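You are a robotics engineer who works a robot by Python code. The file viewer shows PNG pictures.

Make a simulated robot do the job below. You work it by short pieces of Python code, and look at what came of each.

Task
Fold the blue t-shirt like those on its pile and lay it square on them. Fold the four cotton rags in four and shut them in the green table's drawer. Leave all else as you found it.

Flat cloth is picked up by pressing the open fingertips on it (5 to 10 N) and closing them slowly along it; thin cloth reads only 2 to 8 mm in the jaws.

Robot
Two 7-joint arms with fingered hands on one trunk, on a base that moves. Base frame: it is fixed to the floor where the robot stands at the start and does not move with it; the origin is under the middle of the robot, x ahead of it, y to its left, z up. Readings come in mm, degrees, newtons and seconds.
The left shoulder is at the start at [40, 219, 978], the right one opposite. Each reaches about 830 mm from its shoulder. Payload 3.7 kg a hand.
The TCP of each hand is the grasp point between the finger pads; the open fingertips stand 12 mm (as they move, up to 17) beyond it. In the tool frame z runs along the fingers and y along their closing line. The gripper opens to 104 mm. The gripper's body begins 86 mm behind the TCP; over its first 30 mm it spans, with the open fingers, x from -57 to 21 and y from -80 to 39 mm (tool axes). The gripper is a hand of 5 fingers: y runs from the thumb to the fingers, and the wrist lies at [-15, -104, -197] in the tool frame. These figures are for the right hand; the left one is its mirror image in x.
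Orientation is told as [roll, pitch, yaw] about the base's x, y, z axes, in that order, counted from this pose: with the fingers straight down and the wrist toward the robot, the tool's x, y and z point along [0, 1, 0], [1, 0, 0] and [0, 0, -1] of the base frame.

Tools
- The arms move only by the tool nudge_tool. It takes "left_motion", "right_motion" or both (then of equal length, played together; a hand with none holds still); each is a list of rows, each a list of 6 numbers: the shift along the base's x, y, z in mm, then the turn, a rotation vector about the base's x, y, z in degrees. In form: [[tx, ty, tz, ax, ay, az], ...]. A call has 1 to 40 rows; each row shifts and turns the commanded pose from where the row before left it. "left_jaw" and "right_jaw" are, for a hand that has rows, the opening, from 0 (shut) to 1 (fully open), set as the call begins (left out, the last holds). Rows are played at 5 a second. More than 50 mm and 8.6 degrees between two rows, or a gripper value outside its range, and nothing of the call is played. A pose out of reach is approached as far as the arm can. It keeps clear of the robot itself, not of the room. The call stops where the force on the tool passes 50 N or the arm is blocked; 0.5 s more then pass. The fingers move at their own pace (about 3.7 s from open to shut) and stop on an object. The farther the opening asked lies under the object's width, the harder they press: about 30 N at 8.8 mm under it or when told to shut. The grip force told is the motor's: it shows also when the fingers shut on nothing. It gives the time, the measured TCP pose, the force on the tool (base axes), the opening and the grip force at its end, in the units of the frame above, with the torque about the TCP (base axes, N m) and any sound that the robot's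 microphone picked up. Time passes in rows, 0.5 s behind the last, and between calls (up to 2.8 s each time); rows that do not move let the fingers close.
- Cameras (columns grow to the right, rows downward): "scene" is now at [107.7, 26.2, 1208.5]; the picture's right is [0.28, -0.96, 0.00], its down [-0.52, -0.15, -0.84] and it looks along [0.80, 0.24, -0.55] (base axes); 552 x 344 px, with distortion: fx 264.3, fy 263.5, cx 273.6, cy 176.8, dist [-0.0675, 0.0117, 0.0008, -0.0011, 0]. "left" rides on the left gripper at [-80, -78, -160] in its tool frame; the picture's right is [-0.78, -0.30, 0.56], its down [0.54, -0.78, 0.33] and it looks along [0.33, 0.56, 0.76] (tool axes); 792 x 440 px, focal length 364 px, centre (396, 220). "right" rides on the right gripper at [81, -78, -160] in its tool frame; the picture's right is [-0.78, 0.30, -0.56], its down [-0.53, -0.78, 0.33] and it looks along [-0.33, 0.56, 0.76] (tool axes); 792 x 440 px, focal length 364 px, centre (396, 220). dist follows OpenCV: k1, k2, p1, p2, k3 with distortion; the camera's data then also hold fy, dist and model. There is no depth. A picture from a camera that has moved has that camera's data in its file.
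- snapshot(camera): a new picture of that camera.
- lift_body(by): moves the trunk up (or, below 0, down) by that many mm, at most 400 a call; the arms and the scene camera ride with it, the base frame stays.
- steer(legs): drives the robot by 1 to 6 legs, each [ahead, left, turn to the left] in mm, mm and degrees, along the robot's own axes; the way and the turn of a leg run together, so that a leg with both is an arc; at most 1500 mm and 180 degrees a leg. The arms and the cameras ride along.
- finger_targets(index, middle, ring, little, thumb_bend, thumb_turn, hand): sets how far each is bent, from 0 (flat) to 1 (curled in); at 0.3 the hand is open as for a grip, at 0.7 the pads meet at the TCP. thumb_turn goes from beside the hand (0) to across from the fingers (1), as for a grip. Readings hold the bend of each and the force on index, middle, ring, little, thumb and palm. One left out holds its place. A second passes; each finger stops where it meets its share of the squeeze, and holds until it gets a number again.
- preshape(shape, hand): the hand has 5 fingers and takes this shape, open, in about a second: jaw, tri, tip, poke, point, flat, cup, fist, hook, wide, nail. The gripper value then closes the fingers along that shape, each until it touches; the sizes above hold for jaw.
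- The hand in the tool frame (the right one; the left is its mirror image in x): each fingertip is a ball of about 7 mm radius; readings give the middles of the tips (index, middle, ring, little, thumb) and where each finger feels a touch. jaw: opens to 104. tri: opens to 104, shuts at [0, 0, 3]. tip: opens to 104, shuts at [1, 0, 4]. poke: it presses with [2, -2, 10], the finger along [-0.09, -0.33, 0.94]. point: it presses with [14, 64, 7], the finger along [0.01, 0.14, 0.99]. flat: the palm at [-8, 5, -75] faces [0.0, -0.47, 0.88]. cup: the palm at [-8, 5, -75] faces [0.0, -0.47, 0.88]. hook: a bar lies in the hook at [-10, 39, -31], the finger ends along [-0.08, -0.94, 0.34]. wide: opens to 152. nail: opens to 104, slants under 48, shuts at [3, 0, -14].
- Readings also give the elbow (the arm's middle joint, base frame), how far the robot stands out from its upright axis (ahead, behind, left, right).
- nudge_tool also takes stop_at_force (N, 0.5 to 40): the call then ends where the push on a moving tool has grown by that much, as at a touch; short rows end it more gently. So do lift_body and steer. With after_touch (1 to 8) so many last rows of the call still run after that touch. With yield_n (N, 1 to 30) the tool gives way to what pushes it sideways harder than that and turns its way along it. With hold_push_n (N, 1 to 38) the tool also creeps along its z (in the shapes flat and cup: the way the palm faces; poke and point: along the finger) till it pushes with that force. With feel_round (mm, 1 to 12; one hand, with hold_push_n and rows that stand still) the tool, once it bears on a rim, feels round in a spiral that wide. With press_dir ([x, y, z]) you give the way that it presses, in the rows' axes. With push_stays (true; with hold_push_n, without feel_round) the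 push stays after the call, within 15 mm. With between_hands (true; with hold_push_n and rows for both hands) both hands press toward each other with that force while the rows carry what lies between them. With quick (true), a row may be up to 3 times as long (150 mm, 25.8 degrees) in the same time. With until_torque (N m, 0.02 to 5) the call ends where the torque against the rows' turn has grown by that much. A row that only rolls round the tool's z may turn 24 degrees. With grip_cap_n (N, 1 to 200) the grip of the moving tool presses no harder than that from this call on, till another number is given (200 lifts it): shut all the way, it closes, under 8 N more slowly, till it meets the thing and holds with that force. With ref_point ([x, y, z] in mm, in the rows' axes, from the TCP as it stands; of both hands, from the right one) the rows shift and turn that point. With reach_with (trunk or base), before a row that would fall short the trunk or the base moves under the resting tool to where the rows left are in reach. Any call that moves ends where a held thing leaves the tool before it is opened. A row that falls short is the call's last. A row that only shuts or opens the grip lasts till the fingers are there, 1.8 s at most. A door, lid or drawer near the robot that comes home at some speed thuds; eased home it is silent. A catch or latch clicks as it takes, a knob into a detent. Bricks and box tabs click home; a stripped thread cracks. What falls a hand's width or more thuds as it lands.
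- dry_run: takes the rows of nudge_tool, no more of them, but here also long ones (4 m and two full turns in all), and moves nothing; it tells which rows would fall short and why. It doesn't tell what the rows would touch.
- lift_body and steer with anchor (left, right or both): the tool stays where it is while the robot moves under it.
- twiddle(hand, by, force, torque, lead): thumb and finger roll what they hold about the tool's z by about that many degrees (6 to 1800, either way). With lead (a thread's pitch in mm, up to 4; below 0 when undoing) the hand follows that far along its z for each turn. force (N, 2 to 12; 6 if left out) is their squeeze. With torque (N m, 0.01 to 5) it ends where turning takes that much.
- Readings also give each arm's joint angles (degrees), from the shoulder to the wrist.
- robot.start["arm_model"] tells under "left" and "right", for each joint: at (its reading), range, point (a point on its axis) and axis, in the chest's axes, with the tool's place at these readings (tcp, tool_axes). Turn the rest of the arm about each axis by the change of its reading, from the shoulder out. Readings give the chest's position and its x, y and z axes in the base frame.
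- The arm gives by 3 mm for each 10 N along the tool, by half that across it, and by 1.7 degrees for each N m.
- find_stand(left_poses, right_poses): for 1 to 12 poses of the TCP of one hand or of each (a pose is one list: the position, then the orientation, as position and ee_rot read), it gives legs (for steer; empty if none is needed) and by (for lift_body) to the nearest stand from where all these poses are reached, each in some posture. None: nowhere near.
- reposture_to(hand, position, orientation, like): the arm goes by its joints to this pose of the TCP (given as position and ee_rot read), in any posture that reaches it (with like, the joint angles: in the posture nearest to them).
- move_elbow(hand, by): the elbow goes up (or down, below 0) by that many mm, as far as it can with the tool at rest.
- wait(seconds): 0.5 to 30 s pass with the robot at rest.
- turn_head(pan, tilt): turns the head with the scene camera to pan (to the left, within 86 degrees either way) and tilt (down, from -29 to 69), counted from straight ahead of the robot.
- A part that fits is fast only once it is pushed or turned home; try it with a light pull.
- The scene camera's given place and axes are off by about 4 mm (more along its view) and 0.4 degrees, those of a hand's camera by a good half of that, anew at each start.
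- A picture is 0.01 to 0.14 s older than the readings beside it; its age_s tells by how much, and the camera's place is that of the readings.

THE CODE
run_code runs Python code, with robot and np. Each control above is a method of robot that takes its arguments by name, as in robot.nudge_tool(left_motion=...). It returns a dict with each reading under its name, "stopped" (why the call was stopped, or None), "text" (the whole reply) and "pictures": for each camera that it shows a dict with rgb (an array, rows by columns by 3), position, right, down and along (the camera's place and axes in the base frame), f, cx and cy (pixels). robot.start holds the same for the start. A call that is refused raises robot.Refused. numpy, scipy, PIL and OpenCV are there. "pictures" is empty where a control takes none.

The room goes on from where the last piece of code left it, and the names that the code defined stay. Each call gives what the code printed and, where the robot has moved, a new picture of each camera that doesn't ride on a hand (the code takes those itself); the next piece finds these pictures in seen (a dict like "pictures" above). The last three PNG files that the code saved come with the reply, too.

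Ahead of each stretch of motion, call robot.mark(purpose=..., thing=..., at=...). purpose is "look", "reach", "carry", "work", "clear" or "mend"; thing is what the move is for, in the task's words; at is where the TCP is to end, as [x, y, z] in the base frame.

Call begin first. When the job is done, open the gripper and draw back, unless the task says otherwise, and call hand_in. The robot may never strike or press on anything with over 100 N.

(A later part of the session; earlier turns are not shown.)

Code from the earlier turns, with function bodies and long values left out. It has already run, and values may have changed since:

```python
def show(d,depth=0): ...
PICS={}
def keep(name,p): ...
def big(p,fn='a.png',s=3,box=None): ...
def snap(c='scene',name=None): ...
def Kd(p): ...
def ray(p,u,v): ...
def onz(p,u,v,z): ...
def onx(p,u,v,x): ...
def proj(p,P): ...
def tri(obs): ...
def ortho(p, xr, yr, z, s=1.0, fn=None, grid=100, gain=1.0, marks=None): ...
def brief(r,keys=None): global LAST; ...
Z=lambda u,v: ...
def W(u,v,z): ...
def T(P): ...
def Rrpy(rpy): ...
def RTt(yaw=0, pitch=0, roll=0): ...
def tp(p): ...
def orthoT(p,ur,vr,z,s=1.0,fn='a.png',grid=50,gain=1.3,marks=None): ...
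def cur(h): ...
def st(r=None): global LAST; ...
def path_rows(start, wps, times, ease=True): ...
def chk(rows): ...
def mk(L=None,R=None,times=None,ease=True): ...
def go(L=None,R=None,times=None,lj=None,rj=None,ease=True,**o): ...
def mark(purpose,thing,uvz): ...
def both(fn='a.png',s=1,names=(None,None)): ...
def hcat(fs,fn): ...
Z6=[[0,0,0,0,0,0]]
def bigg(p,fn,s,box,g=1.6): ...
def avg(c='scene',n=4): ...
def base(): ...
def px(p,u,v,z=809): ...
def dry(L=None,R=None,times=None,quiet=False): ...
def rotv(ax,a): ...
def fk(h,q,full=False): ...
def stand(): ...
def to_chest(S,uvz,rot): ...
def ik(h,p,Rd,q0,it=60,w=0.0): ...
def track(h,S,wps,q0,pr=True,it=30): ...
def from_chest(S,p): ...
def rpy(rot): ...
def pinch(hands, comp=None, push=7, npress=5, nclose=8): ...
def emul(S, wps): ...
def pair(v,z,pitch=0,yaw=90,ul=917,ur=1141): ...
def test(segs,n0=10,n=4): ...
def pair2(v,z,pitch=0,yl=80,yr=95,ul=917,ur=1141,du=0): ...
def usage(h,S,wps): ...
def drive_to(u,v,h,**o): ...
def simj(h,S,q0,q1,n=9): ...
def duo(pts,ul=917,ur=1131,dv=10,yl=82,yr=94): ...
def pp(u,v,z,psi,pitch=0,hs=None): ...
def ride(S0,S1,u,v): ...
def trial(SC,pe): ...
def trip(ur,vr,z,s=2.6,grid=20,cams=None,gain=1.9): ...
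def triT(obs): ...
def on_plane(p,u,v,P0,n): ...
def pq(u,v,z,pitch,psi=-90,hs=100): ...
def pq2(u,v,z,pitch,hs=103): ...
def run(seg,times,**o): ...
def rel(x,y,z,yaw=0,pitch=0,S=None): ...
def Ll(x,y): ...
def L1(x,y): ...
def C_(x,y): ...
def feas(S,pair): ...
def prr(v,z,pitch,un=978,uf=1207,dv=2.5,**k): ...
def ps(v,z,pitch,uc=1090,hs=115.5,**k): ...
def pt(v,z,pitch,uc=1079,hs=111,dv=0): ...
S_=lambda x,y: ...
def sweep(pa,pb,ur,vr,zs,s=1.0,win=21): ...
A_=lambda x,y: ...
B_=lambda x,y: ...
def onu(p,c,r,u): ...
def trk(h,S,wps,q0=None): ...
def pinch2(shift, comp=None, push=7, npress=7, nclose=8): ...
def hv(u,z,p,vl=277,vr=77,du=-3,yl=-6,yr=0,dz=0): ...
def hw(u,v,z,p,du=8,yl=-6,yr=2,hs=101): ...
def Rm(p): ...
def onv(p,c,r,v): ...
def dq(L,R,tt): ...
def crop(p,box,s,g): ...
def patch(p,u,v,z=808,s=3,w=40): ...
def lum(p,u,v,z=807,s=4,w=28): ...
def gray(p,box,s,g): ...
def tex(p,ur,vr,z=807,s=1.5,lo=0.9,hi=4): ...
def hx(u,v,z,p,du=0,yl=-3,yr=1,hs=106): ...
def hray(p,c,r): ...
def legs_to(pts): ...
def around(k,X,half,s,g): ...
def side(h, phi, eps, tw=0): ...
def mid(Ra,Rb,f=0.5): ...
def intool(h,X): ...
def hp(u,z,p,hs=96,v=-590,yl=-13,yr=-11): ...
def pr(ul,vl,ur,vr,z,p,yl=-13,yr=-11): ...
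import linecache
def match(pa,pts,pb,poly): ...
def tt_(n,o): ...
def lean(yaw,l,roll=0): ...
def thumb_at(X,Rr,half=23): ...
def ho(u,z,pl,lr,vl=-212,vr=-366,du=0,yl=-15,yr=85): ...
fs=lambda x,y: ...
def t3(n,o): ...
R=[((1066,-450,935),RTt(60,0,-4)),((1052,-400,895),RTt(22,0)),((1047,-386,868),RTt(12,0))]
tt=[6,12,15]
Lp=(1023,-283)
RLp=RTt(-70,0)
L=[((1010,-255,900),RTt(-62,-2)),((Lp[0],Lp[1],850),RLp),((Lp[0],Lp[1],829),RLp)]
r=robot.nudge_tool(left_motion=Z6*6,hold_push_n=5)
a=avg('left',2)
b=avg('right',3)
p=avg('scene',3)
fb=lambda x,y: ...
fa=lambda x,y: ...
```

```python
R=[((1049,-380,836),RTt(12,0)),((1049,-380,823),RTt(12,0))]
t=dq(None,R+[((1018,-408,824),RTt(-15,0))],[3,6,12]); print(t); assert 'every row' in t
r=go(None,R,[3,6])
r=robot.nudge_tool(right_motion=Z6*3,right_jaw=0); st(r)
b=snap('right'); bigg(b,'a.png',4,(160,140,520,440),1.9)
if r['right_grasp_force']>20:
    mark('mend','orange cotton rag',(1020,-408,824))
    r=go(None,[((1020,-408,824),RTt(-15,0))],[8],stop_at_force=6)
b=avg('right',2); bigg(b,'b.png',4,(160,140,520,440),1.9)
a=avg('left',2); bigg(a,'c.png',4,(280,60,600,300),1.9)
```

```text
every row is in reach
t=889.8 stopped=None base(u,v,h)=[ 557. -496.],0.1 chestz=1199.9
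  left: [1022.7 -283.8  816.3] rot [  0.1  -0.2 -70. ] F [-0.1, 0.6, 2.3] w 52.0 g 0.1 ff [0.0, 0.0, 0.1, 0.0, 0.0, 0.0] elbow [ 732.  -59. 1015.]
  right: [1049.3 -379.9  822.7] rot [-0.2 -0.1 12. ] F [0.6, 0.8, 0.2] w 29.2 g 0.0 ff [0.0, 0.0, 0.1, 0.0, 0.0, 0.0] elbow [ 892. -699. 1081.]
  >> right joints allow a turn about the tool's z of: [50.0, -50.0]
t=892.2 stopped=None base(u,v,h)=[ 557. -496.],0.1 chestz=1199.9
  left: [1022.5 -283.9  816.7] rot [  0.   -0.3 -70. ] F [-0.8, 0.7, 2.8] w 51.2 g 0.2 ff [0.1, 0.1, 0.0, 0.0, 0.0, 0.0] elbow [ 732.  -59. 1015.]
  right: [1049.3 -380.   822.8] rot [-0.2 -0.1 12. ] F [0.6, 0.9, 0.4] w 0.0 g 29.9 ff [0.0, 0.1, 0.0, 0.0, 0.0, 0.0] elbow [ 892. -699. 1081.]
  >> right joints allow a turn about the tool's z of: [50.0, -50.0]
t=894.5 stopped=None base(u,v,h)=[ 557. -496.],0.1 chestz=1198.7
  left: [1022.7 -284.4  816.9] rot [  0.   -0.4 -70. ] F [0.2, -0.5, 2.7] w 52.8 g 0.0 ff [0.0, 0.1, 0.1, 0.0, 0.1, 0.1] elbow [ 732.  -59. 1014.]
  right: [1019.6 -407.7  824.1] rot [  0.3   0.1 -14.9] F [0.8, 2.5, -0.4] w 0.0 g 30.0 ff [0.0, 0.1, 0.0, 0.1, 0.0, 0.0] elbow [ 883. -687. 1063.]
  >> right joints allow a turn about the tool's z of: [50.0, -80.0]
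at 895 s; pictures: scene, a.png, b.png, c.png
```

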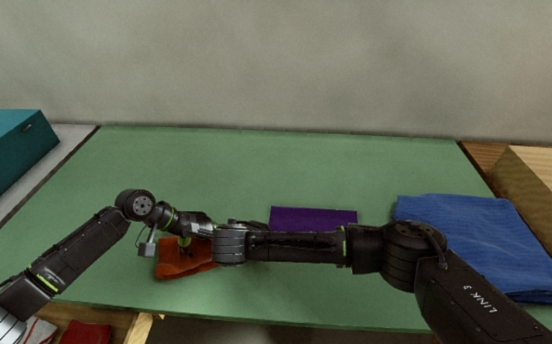

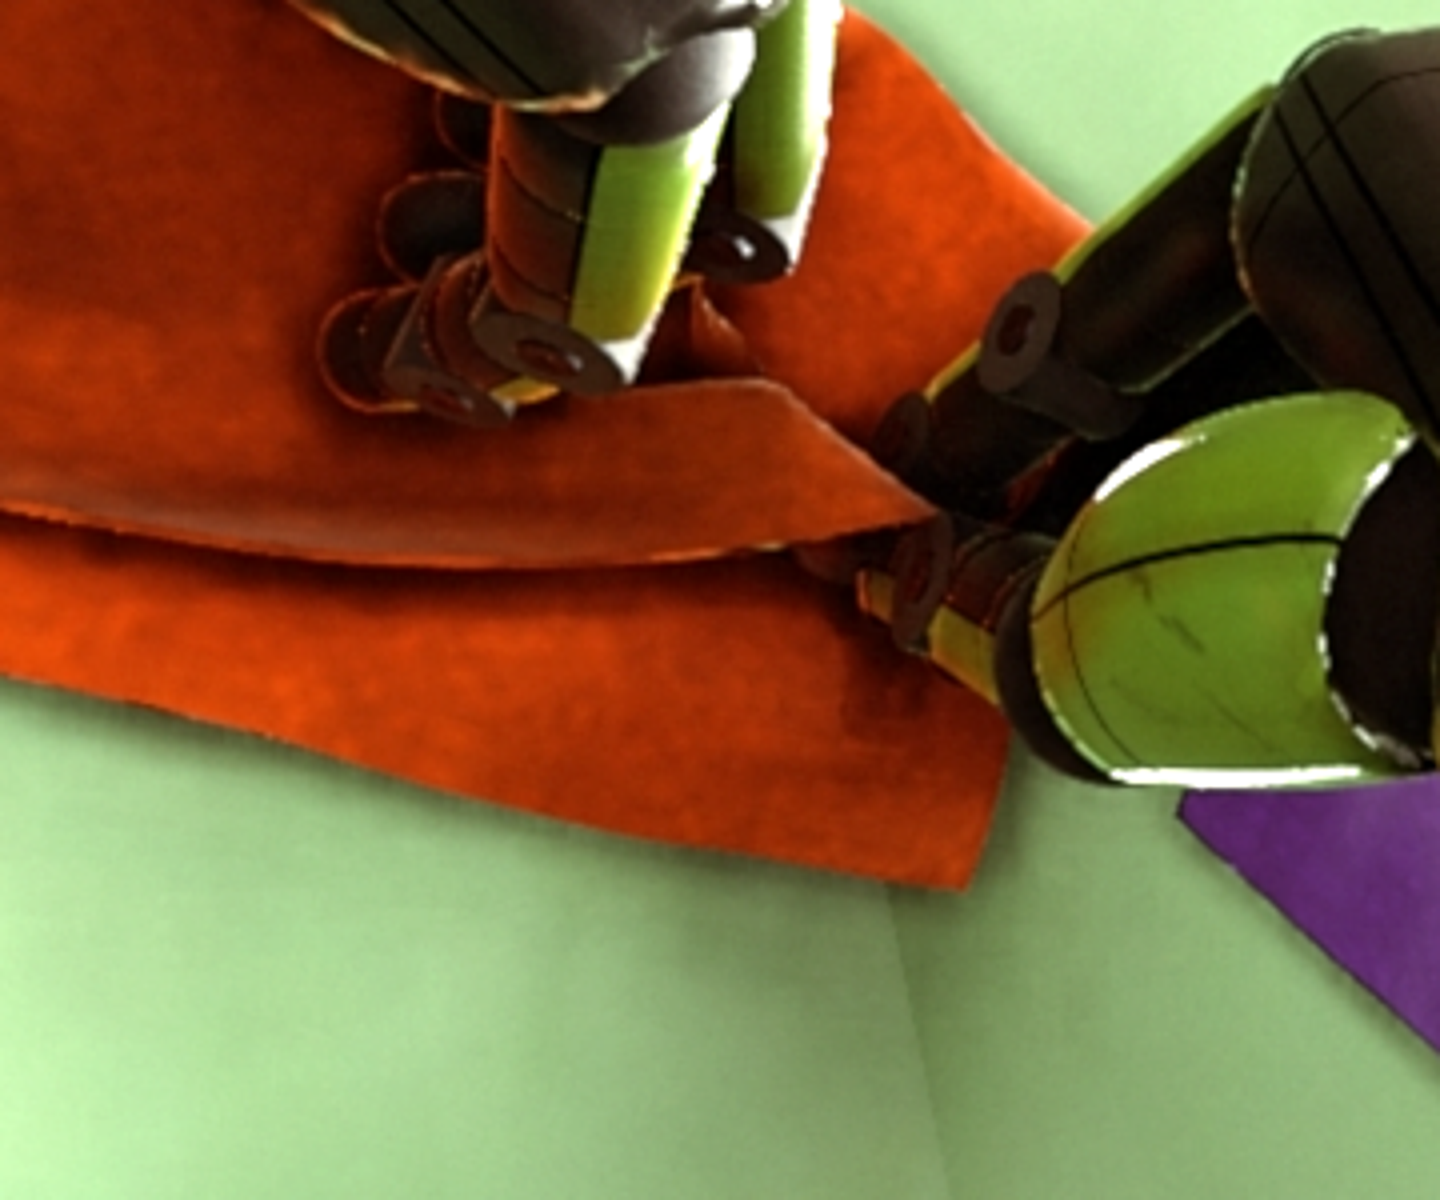

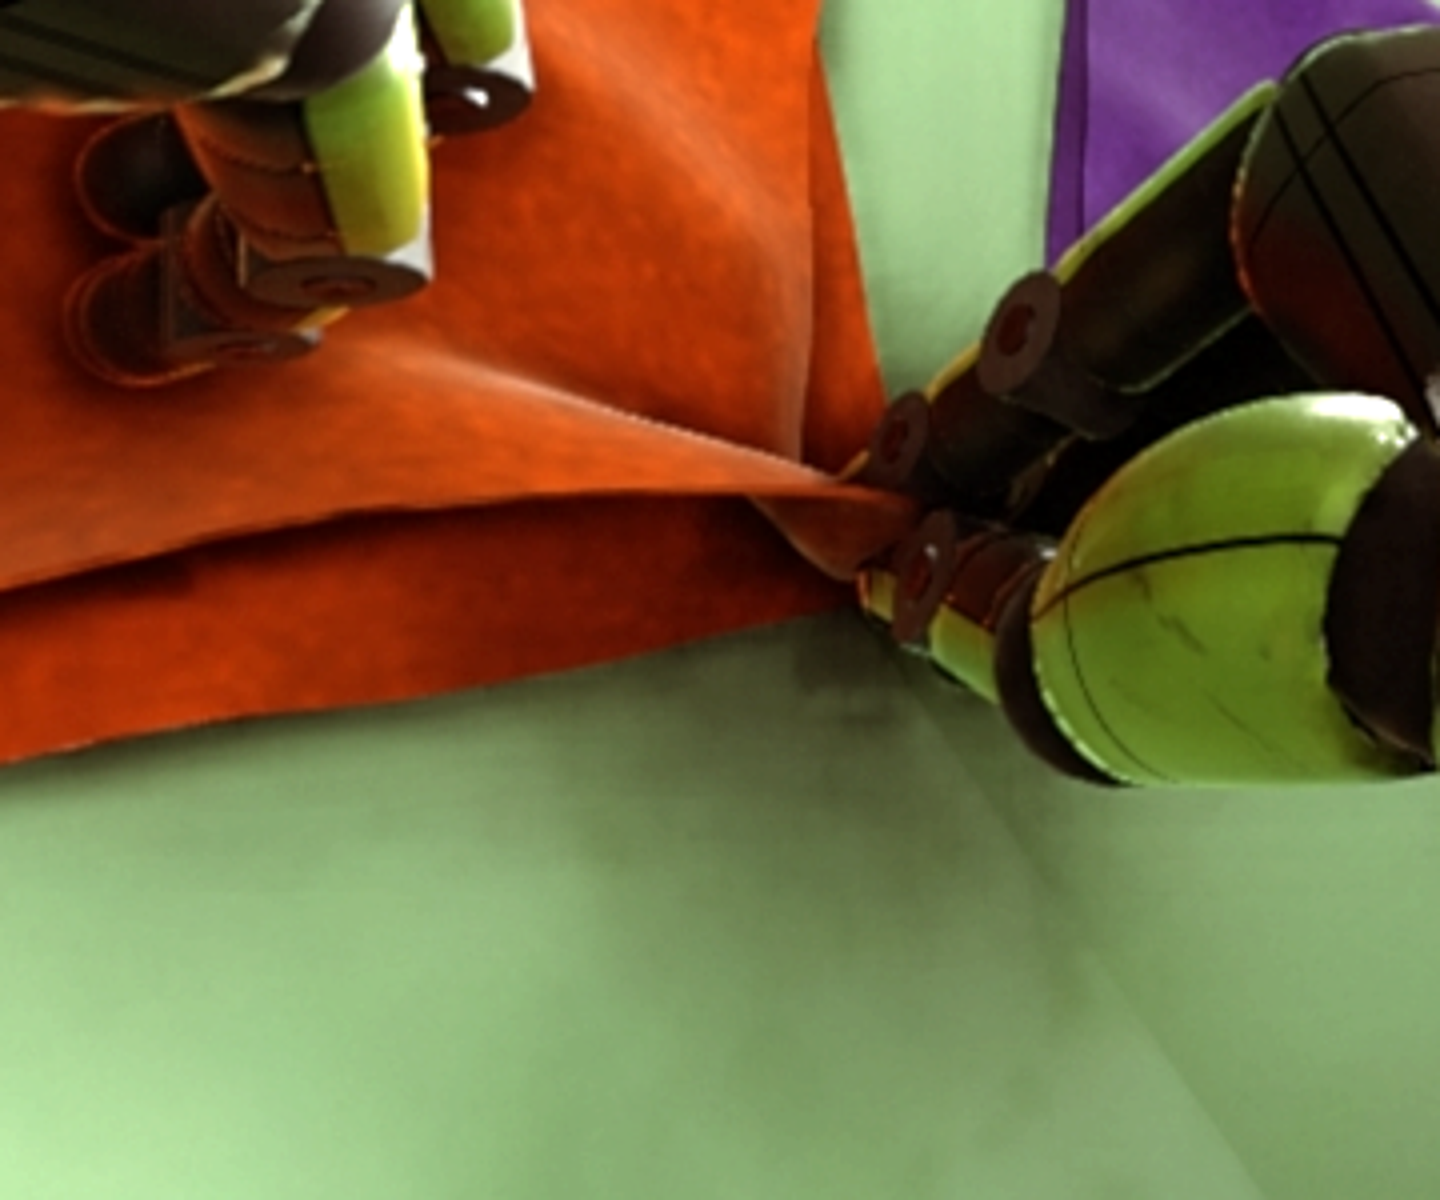

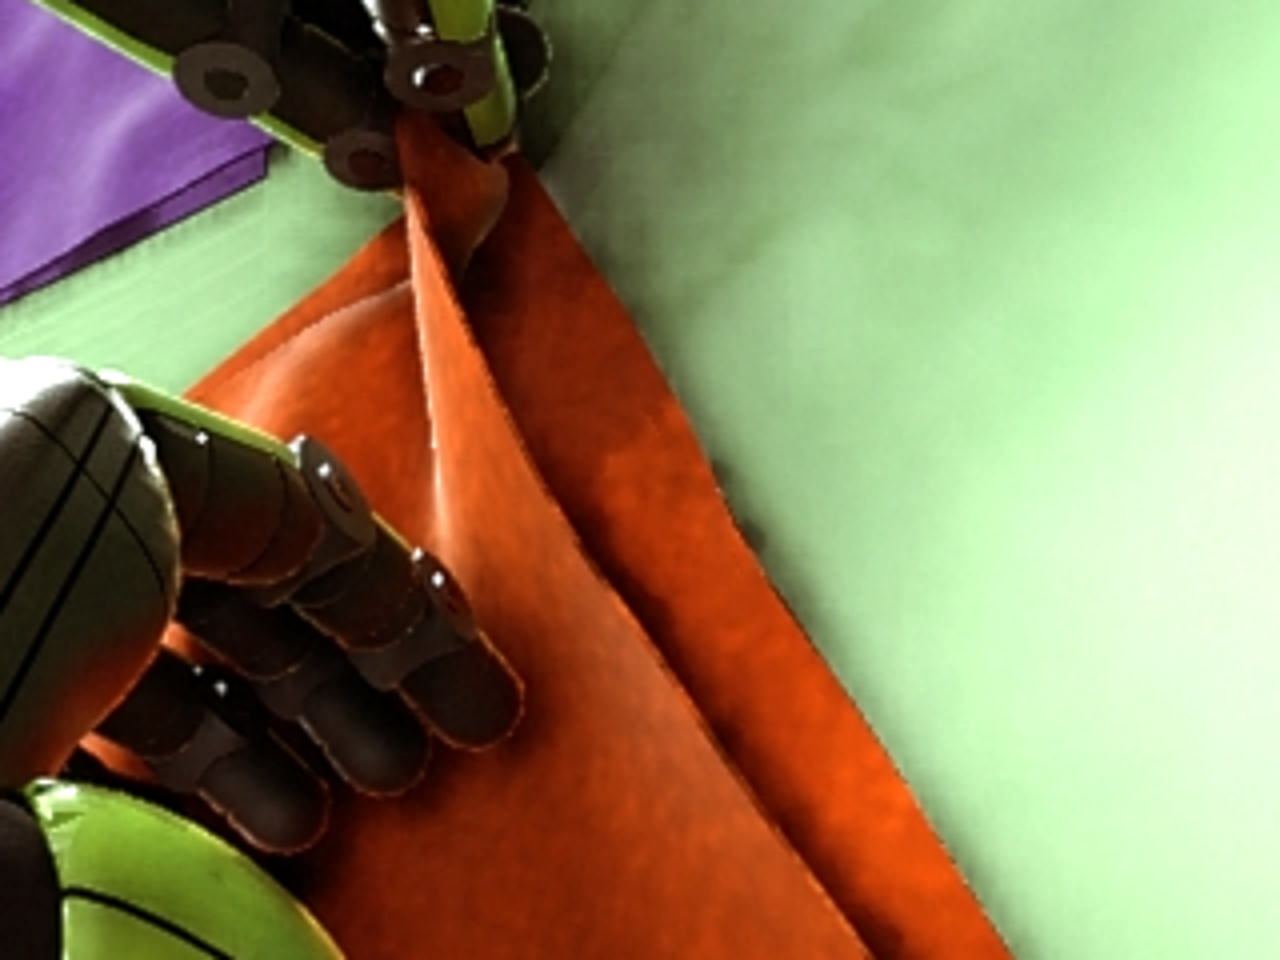

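```python
R=[((1010,-405,824),RTt(-15,0)),((1000,-404,827),RTt(-15,0)),((998,-412,860),RTt(-5,0)),((1060,-500,905),RTt(45,0)),((1122,-568,890),RTt(88,0)),((1123,-570,860),RTt(89,0))]
tt=[4,7,10,17,24,27]
t=dq(None,R+[((1123,-570,817),RTt(89,0))],tt+[31]); print(t); assert 'every row' in t
mark('reach','purple cotton rag',(1123,-570,817))
r=go(None,R,tt,rj=0.5)
a=avg('left',2); b=avg('right',3); p=avg('scene',3); PICS['or16l']=a; PICS['or16r']=b; PICS['or16s']=p
bigg(a,'c.png',3,(280,40,700,440),1.9); bigg(p,'s.png',6,(130,150,380,300),1.6)
trip((960,1240),(-740,-340),811,s=2.0,cams=[b,p],gain=1.8)
```

```text
every row is in reach
t=900.6 stopped=None base(u,v,h)=[ 557. -496.],0.1 chestz=1199.6
  left: [1022.9 -283.8  816.5] rot [  0.1  -0.2 -70. ] F [0.6, 0.2, 2.6] w 52.0 g 0.0 ff [0.0, 0.0, 0.0, 0.0, 0.0, 0.0] elbow [ 731.  -59. 1015.]
  right: [1123.4 -571.   859.8] rot [ 0.2  0.  88.9] F [0.3, 0.8, 0.4] w 52.0 g 0.0 ff [0.0, 0.0, 0.0, 0.1, 0.1, 0.0] elbow [ 884. -821. 1111.]
  >> right joints allow a turn about the tool's z of: [190.0, -30.0]
at 901 s; pictures: scene, c.png, s.png, a.png
```

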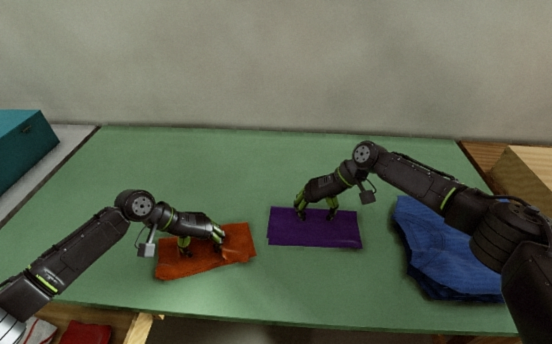

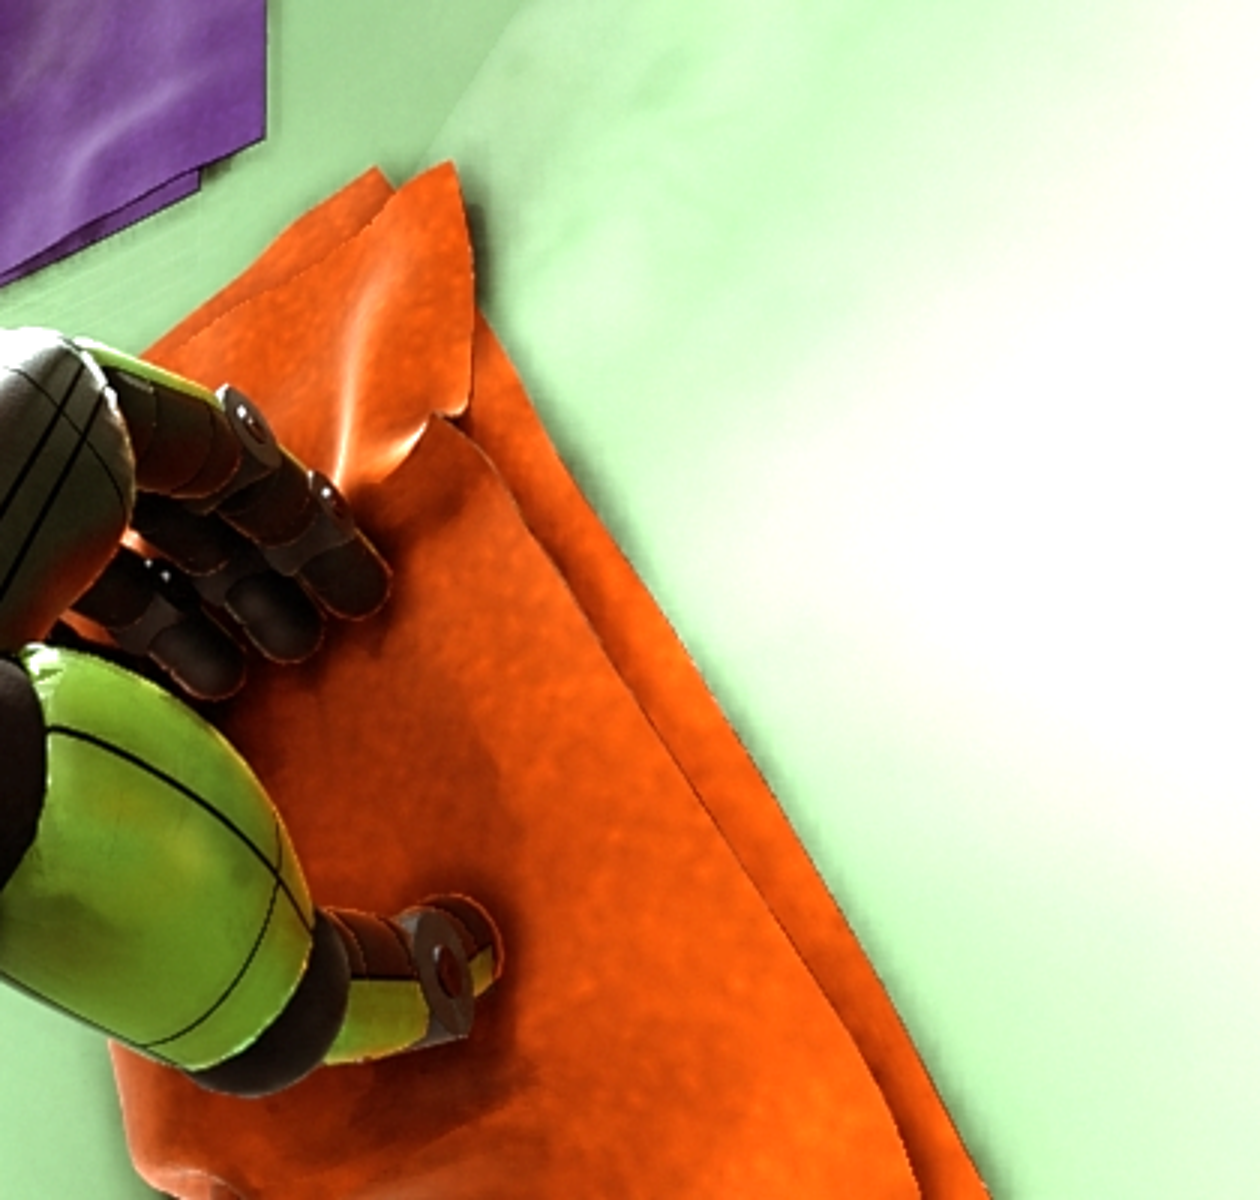

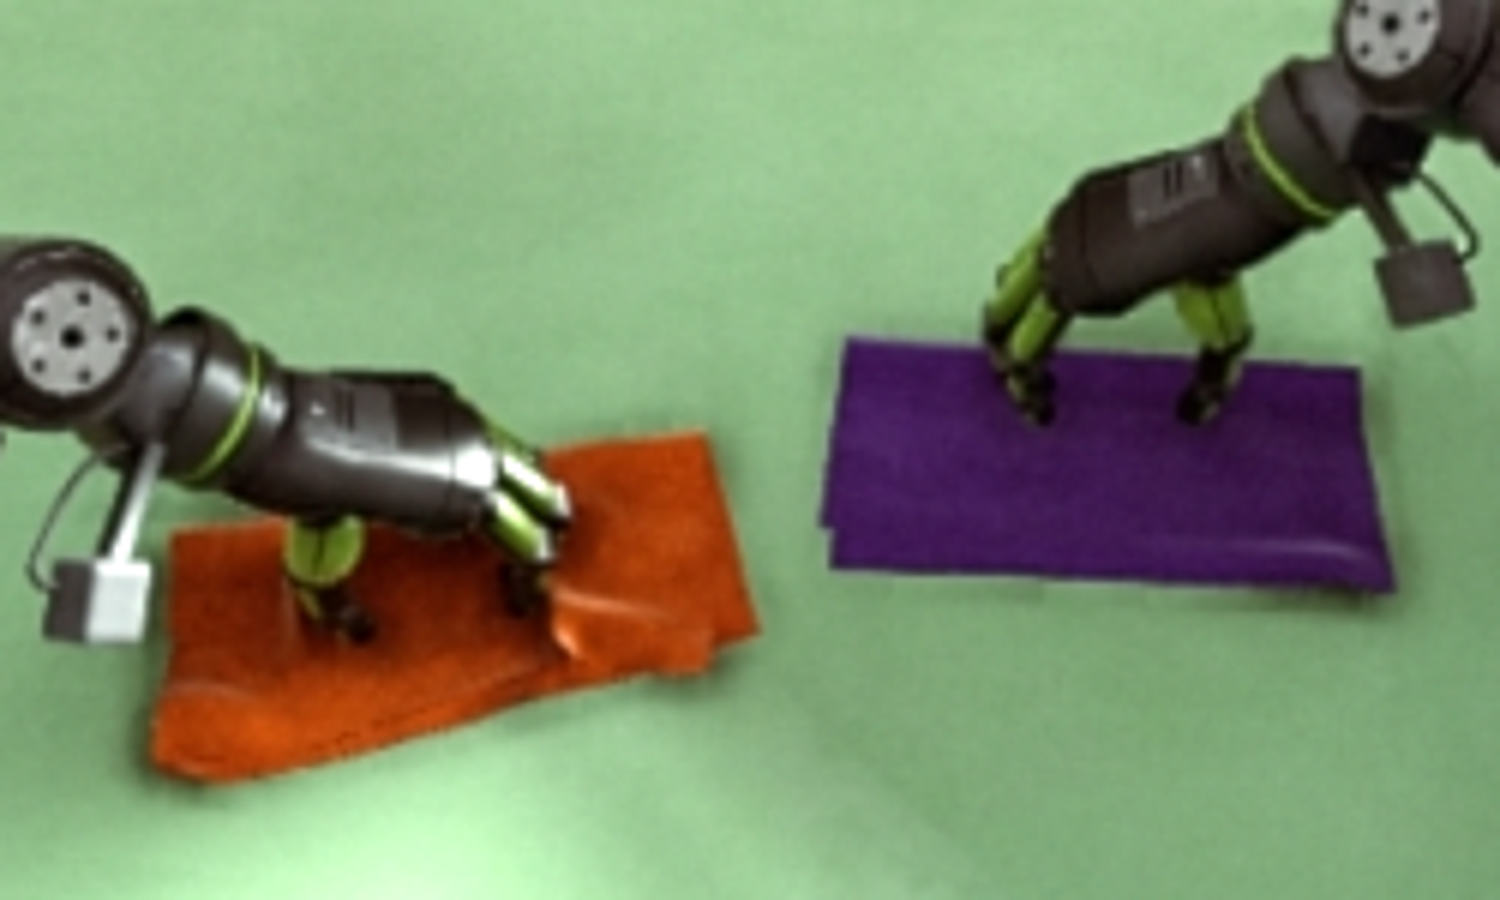

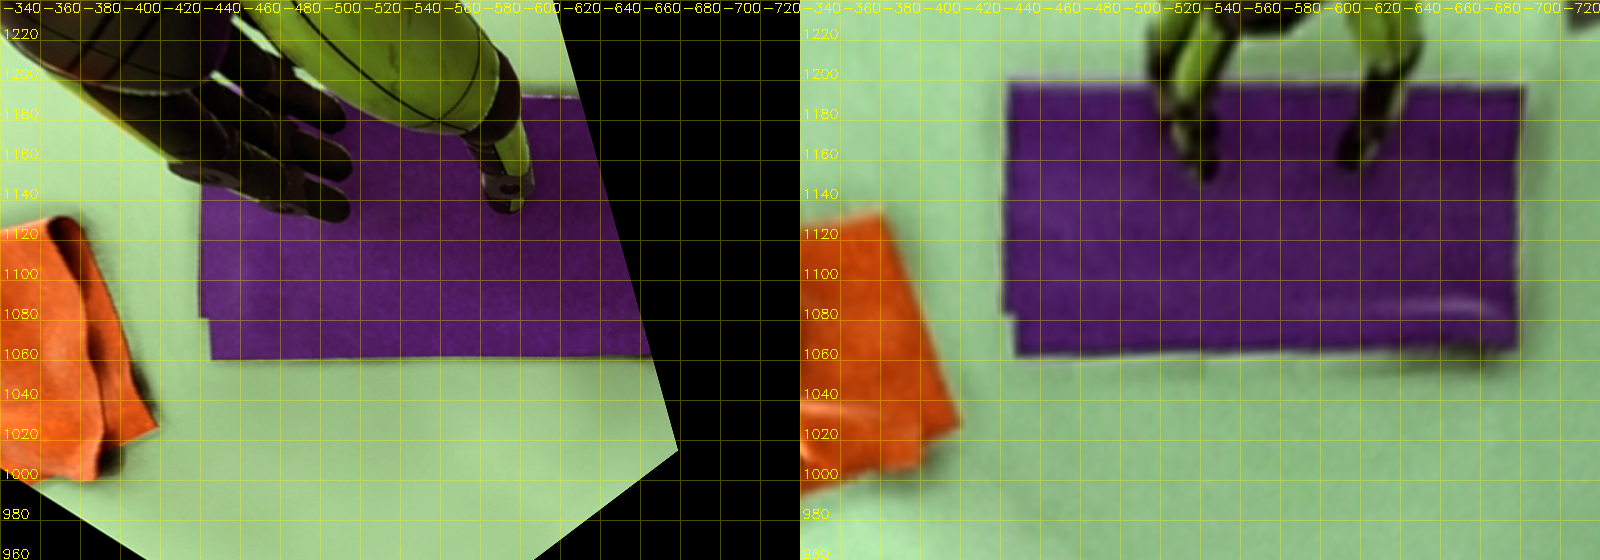

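```python
mark('reach','purple and orange cotton rags',(1123,-569,817))
r=go(None,[((1123,-569,827),RTt(89,0))],[4])
r=pinch2({'left':(0,0),'right':(0,0)},nclose=12,push=8,npress=7)
a,b=both('b.png',1)
```

```text
t=901.9 stopped=None base(u,v,h)=[ 557. -496.],0.1 chestz=1199.6
  left: [1022.5 -283.8  816.7] rot [  0.1  -0.2 -70. ] F [-0.4, -0.2, 3.2] w 51.6 g 0.1 ff [0.0, 0.0, 0.0, 0.0, 0.1, 0.1] elbow [ 731.  -59. 1015.]
  right: [1123.2 -568.   827.7] rot [-0.2  0.1 88.8] F [0.4, 0.5, 0.5] w 52.0 g 0.1 ff [0.0, 0.1, 0.0, 0.0, 0.0, 0.0] elbow [ 882. -811. 1094.]
  >> right joints allow a turn about the tool's z of: [30.0, -20.0]
t=903.8 stopped=None base(u,v,h)=[ 557. -496.],0.1 chestz=1199.5
  left: [1022.5 -284.2  816.1] rot [  0.2  -0.4 -69.9] F [-0.9, 0.9, 8.1] w 52.0 g 0.1 ff [0.1, 0.0, 0.0, 0.1, 0.1, 0.0] elbow [ 732.  -60. 1014.]
  right: [1123.3 -567.7  817.4] rot [-0.4 -0.4 88.8] F [-0.3, -0.3, 7.6] w 51.6 g 0.0 ff [0.1, 0.0, 0.0, 0.0, 0.0, 0.1] elbow [ 881. -806. 1087.]
  >> left joints allow a turn about the tool's z of: [140.0, -160.0]
  >> right joints allow a turn about the tool's z of: [30.0, -20.0]
t=908.8 stopped=None base(u,v,h)=[ 557. -496.],0.1 chestz=1199.5
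  left: [1023.1 -284.   817. ] rot [  0.2  -0.2 -70. ] F [-0.6, 0.2, 7.4] w 0.0 g 29.9 ff [0.0, 0.1, 0.0, 0.0, 0.1, 0.1] elbow [ 733.  -60. 1014.]
  right: [1123.4 -567.7  817.7] rot [-0.4 -0.1 88.8] F [-0.9, -0.1, 8.1] w 0.0 g 30.4 ff [0.0, 0.1, 0.1, 0.0, 0.1, 0.1] elbow [ 881. -805. 1088.]
  >> left joints allow a turn about the tool's z of: [140.0, -160.0]
  >> right joints allow a turn about the tool's z of: [30.0, -20.0]
at 909 s; pictures: scene, b.png
```

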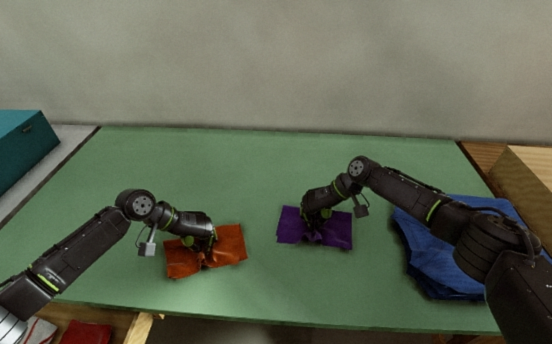

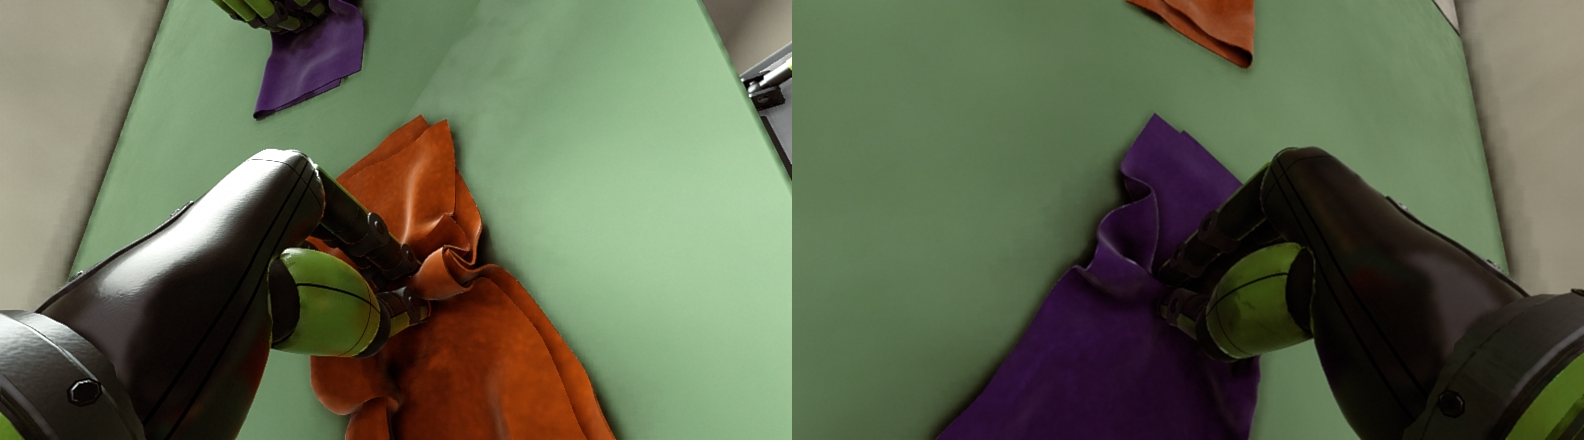

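```python
L=[((1023,-284,885),RTt(-70,0)),((1018,-282,950),RTt(-73,0)),((990,-270,985),RTt(-85,0))]
R=[((1123,-568,885),RTt(89,0)),((1115,-572,950),RTt(89,0)),((1050,-600,1000),RTt(90,0))]
tt=[7,12,18]
t=dq(L,R,tt); print(t); assert 'every row' in t
mark('work','purple and orange cotton rags',(1050,-600,1000))
r=go(L,R,tt)
a=avg('left',2); b=avg('right',2); p=avg('scene',3); PICS['or17l']=a; PICS['or17r']=b; PICS['or17s']=p
bigg(a,'a.png',2,(0,0,792,440),1.8); bigg(b,'b.png',2,(0,0,792,440),2.0); bigg(p,'s.png',5,(110,120,410,300),1.8)
```

```text
every row is in reach
t=913.6 stopped=None base(u,v,h)=[ 557. -496.],0.1 chestz=1197.0
  left: [ 989.9 -269.9  979.9] rot [ -0.3   0.  -84.7] F [0.3, 0.0, -0.5] w 0.0 g 29.9 ff [0.0, 0.1, 0.0, 0.0, 0.0, 0.0] elbow [ 753.  -33. 1071.]
  right: [1049.1 -600.1  995.8] rot [ 0.5  0.5 90.1] F [0.8, 0.6, 0.2] w 0.0 g 30.7 ff [0.0, 0.0, 0.0, 0.0, 0.0, 0.0] elbow [ 852. -907. 1173.]
  >> left joints allow a turn about the tool's z of: [140.0, -190.0]
  >> right joints allow a turn about the tool's z of: [220.0, -130.0]
at 914 s; pictures: scene, a.png, b.png, s.png
```

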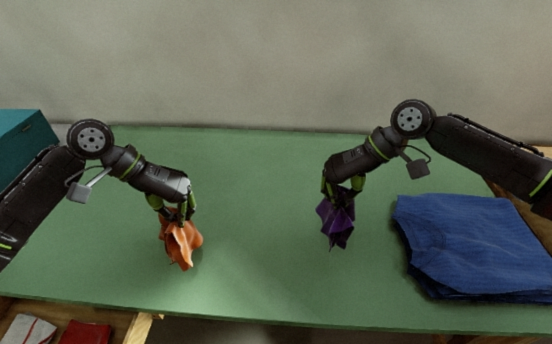

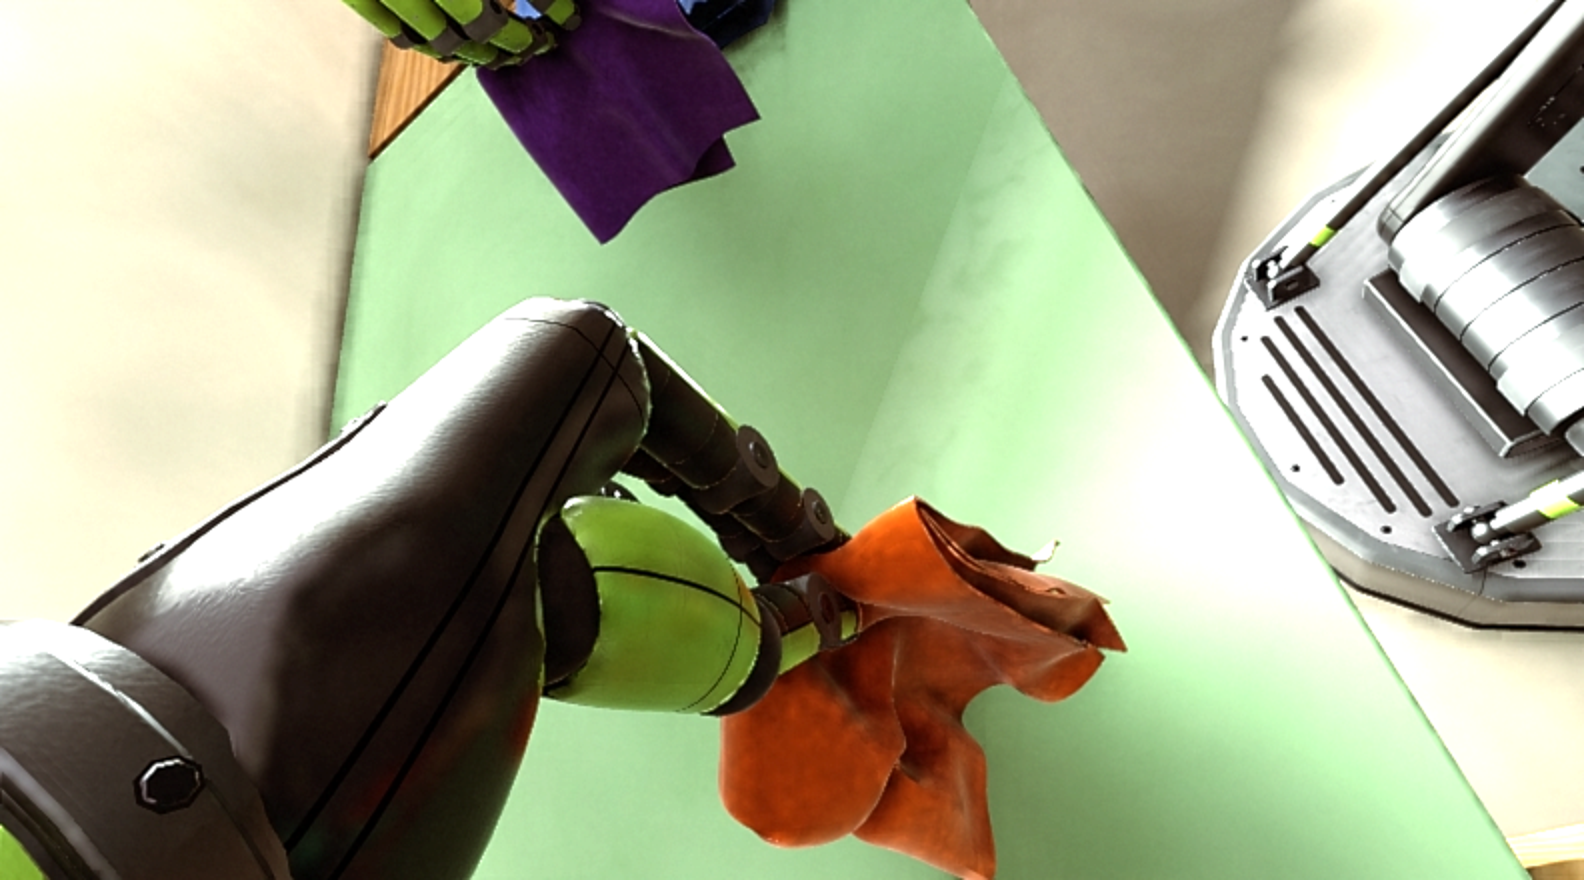

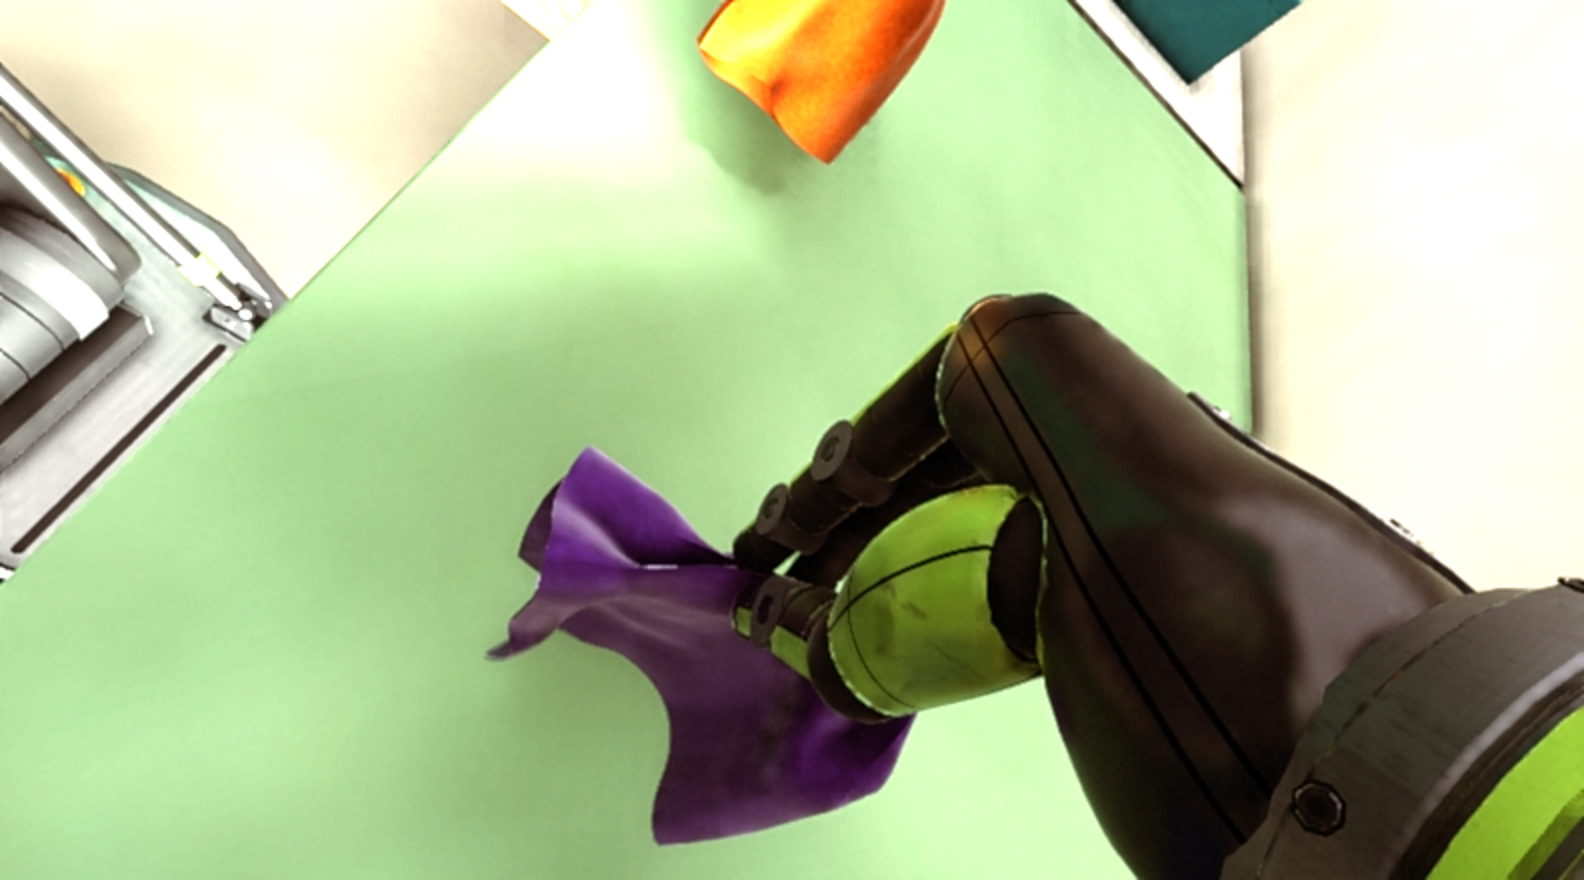

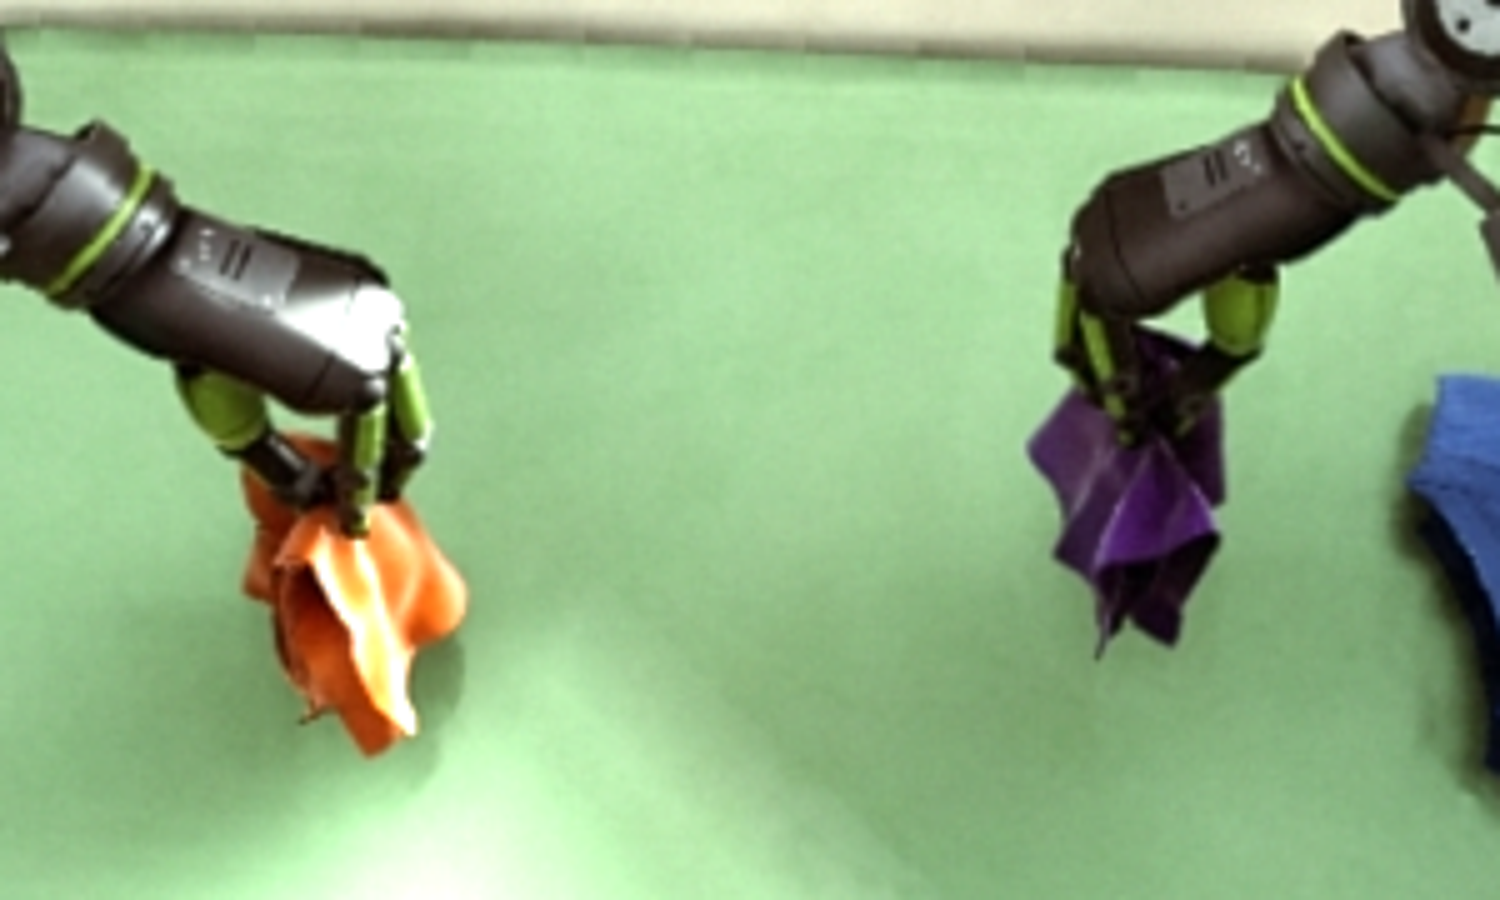

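```python
mark('carry','purple and orange cotton rags',(912,-48,996))
legs=legs_to([(432,-390,0),(420,62,0)]); print(np.round(legs,1))
r=robot.steer(legs=legs); st(r)
r=robot.turn_head(pan=0,tilt=64); st(r)
p=avg('scene',4); PICS['dr1s']=p; a,b=both('b.png',1,('dr1l','dr1r'))
bigg(p,'s.png',2.5,(0,0,552,344),1.4)
orthoT(p,(600,900),(-220,340),700,2.4,'a.png',grid=20,gain=1.6)
```

```text
[[-1.251e+02  1.062e+02 -1.000e-01]
 [-1.200e+01  4.520e+02  0.000e+00]]
t=918.6 stopped=None base(u,v,h)=[421.  61.],0.1 chestz=1196.9
  left: [853.  292.2 980.1] rot [ -0.2   0.2 -85.2] F [0.2, 0.2, -0.7] w 0.0 g 29.9 ff [0.0, 0.0, 0.0, 0.1, 0.0, 0.0] elbow [ 618.  528. 1072.]
  right: [912.6 -37.7 996.4] rot [ 0.2  0.3 90.2] F [0.5, 0.5, 0.1] w 0.0 g 30.5 ff [0.0, 0.0, 0.0, 0.0, 0.0, 0.0] elbow [ 716. -345. 1173.]
t=919.9 stopped=None base(u,v,h)=[421.  61.],0.1 chestz=1197.0
  left: [852.7 291.6 980.2] rot [ -0.2   0.2 -85.2] F [0.3, 0.0, -0.6] w 0.0 g 30.2 ff [0.0, 0.1, 0.1, 0.1, 0.0, 0.0] elbow [ 618.  528. 1072.]
  right: [912.6 -38.2 996.4] rot [ 0.2  0.3 90.2] F [0.4, 0.4, 0.1] w 0.0 g 30.0 ff [0.0, 0.0, 0.0, 0.0, 0.1, 0.1] elbow [ 715. -345. 1173.]
at 920 s; pictures: scene, b.png, s.png, a.png
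```

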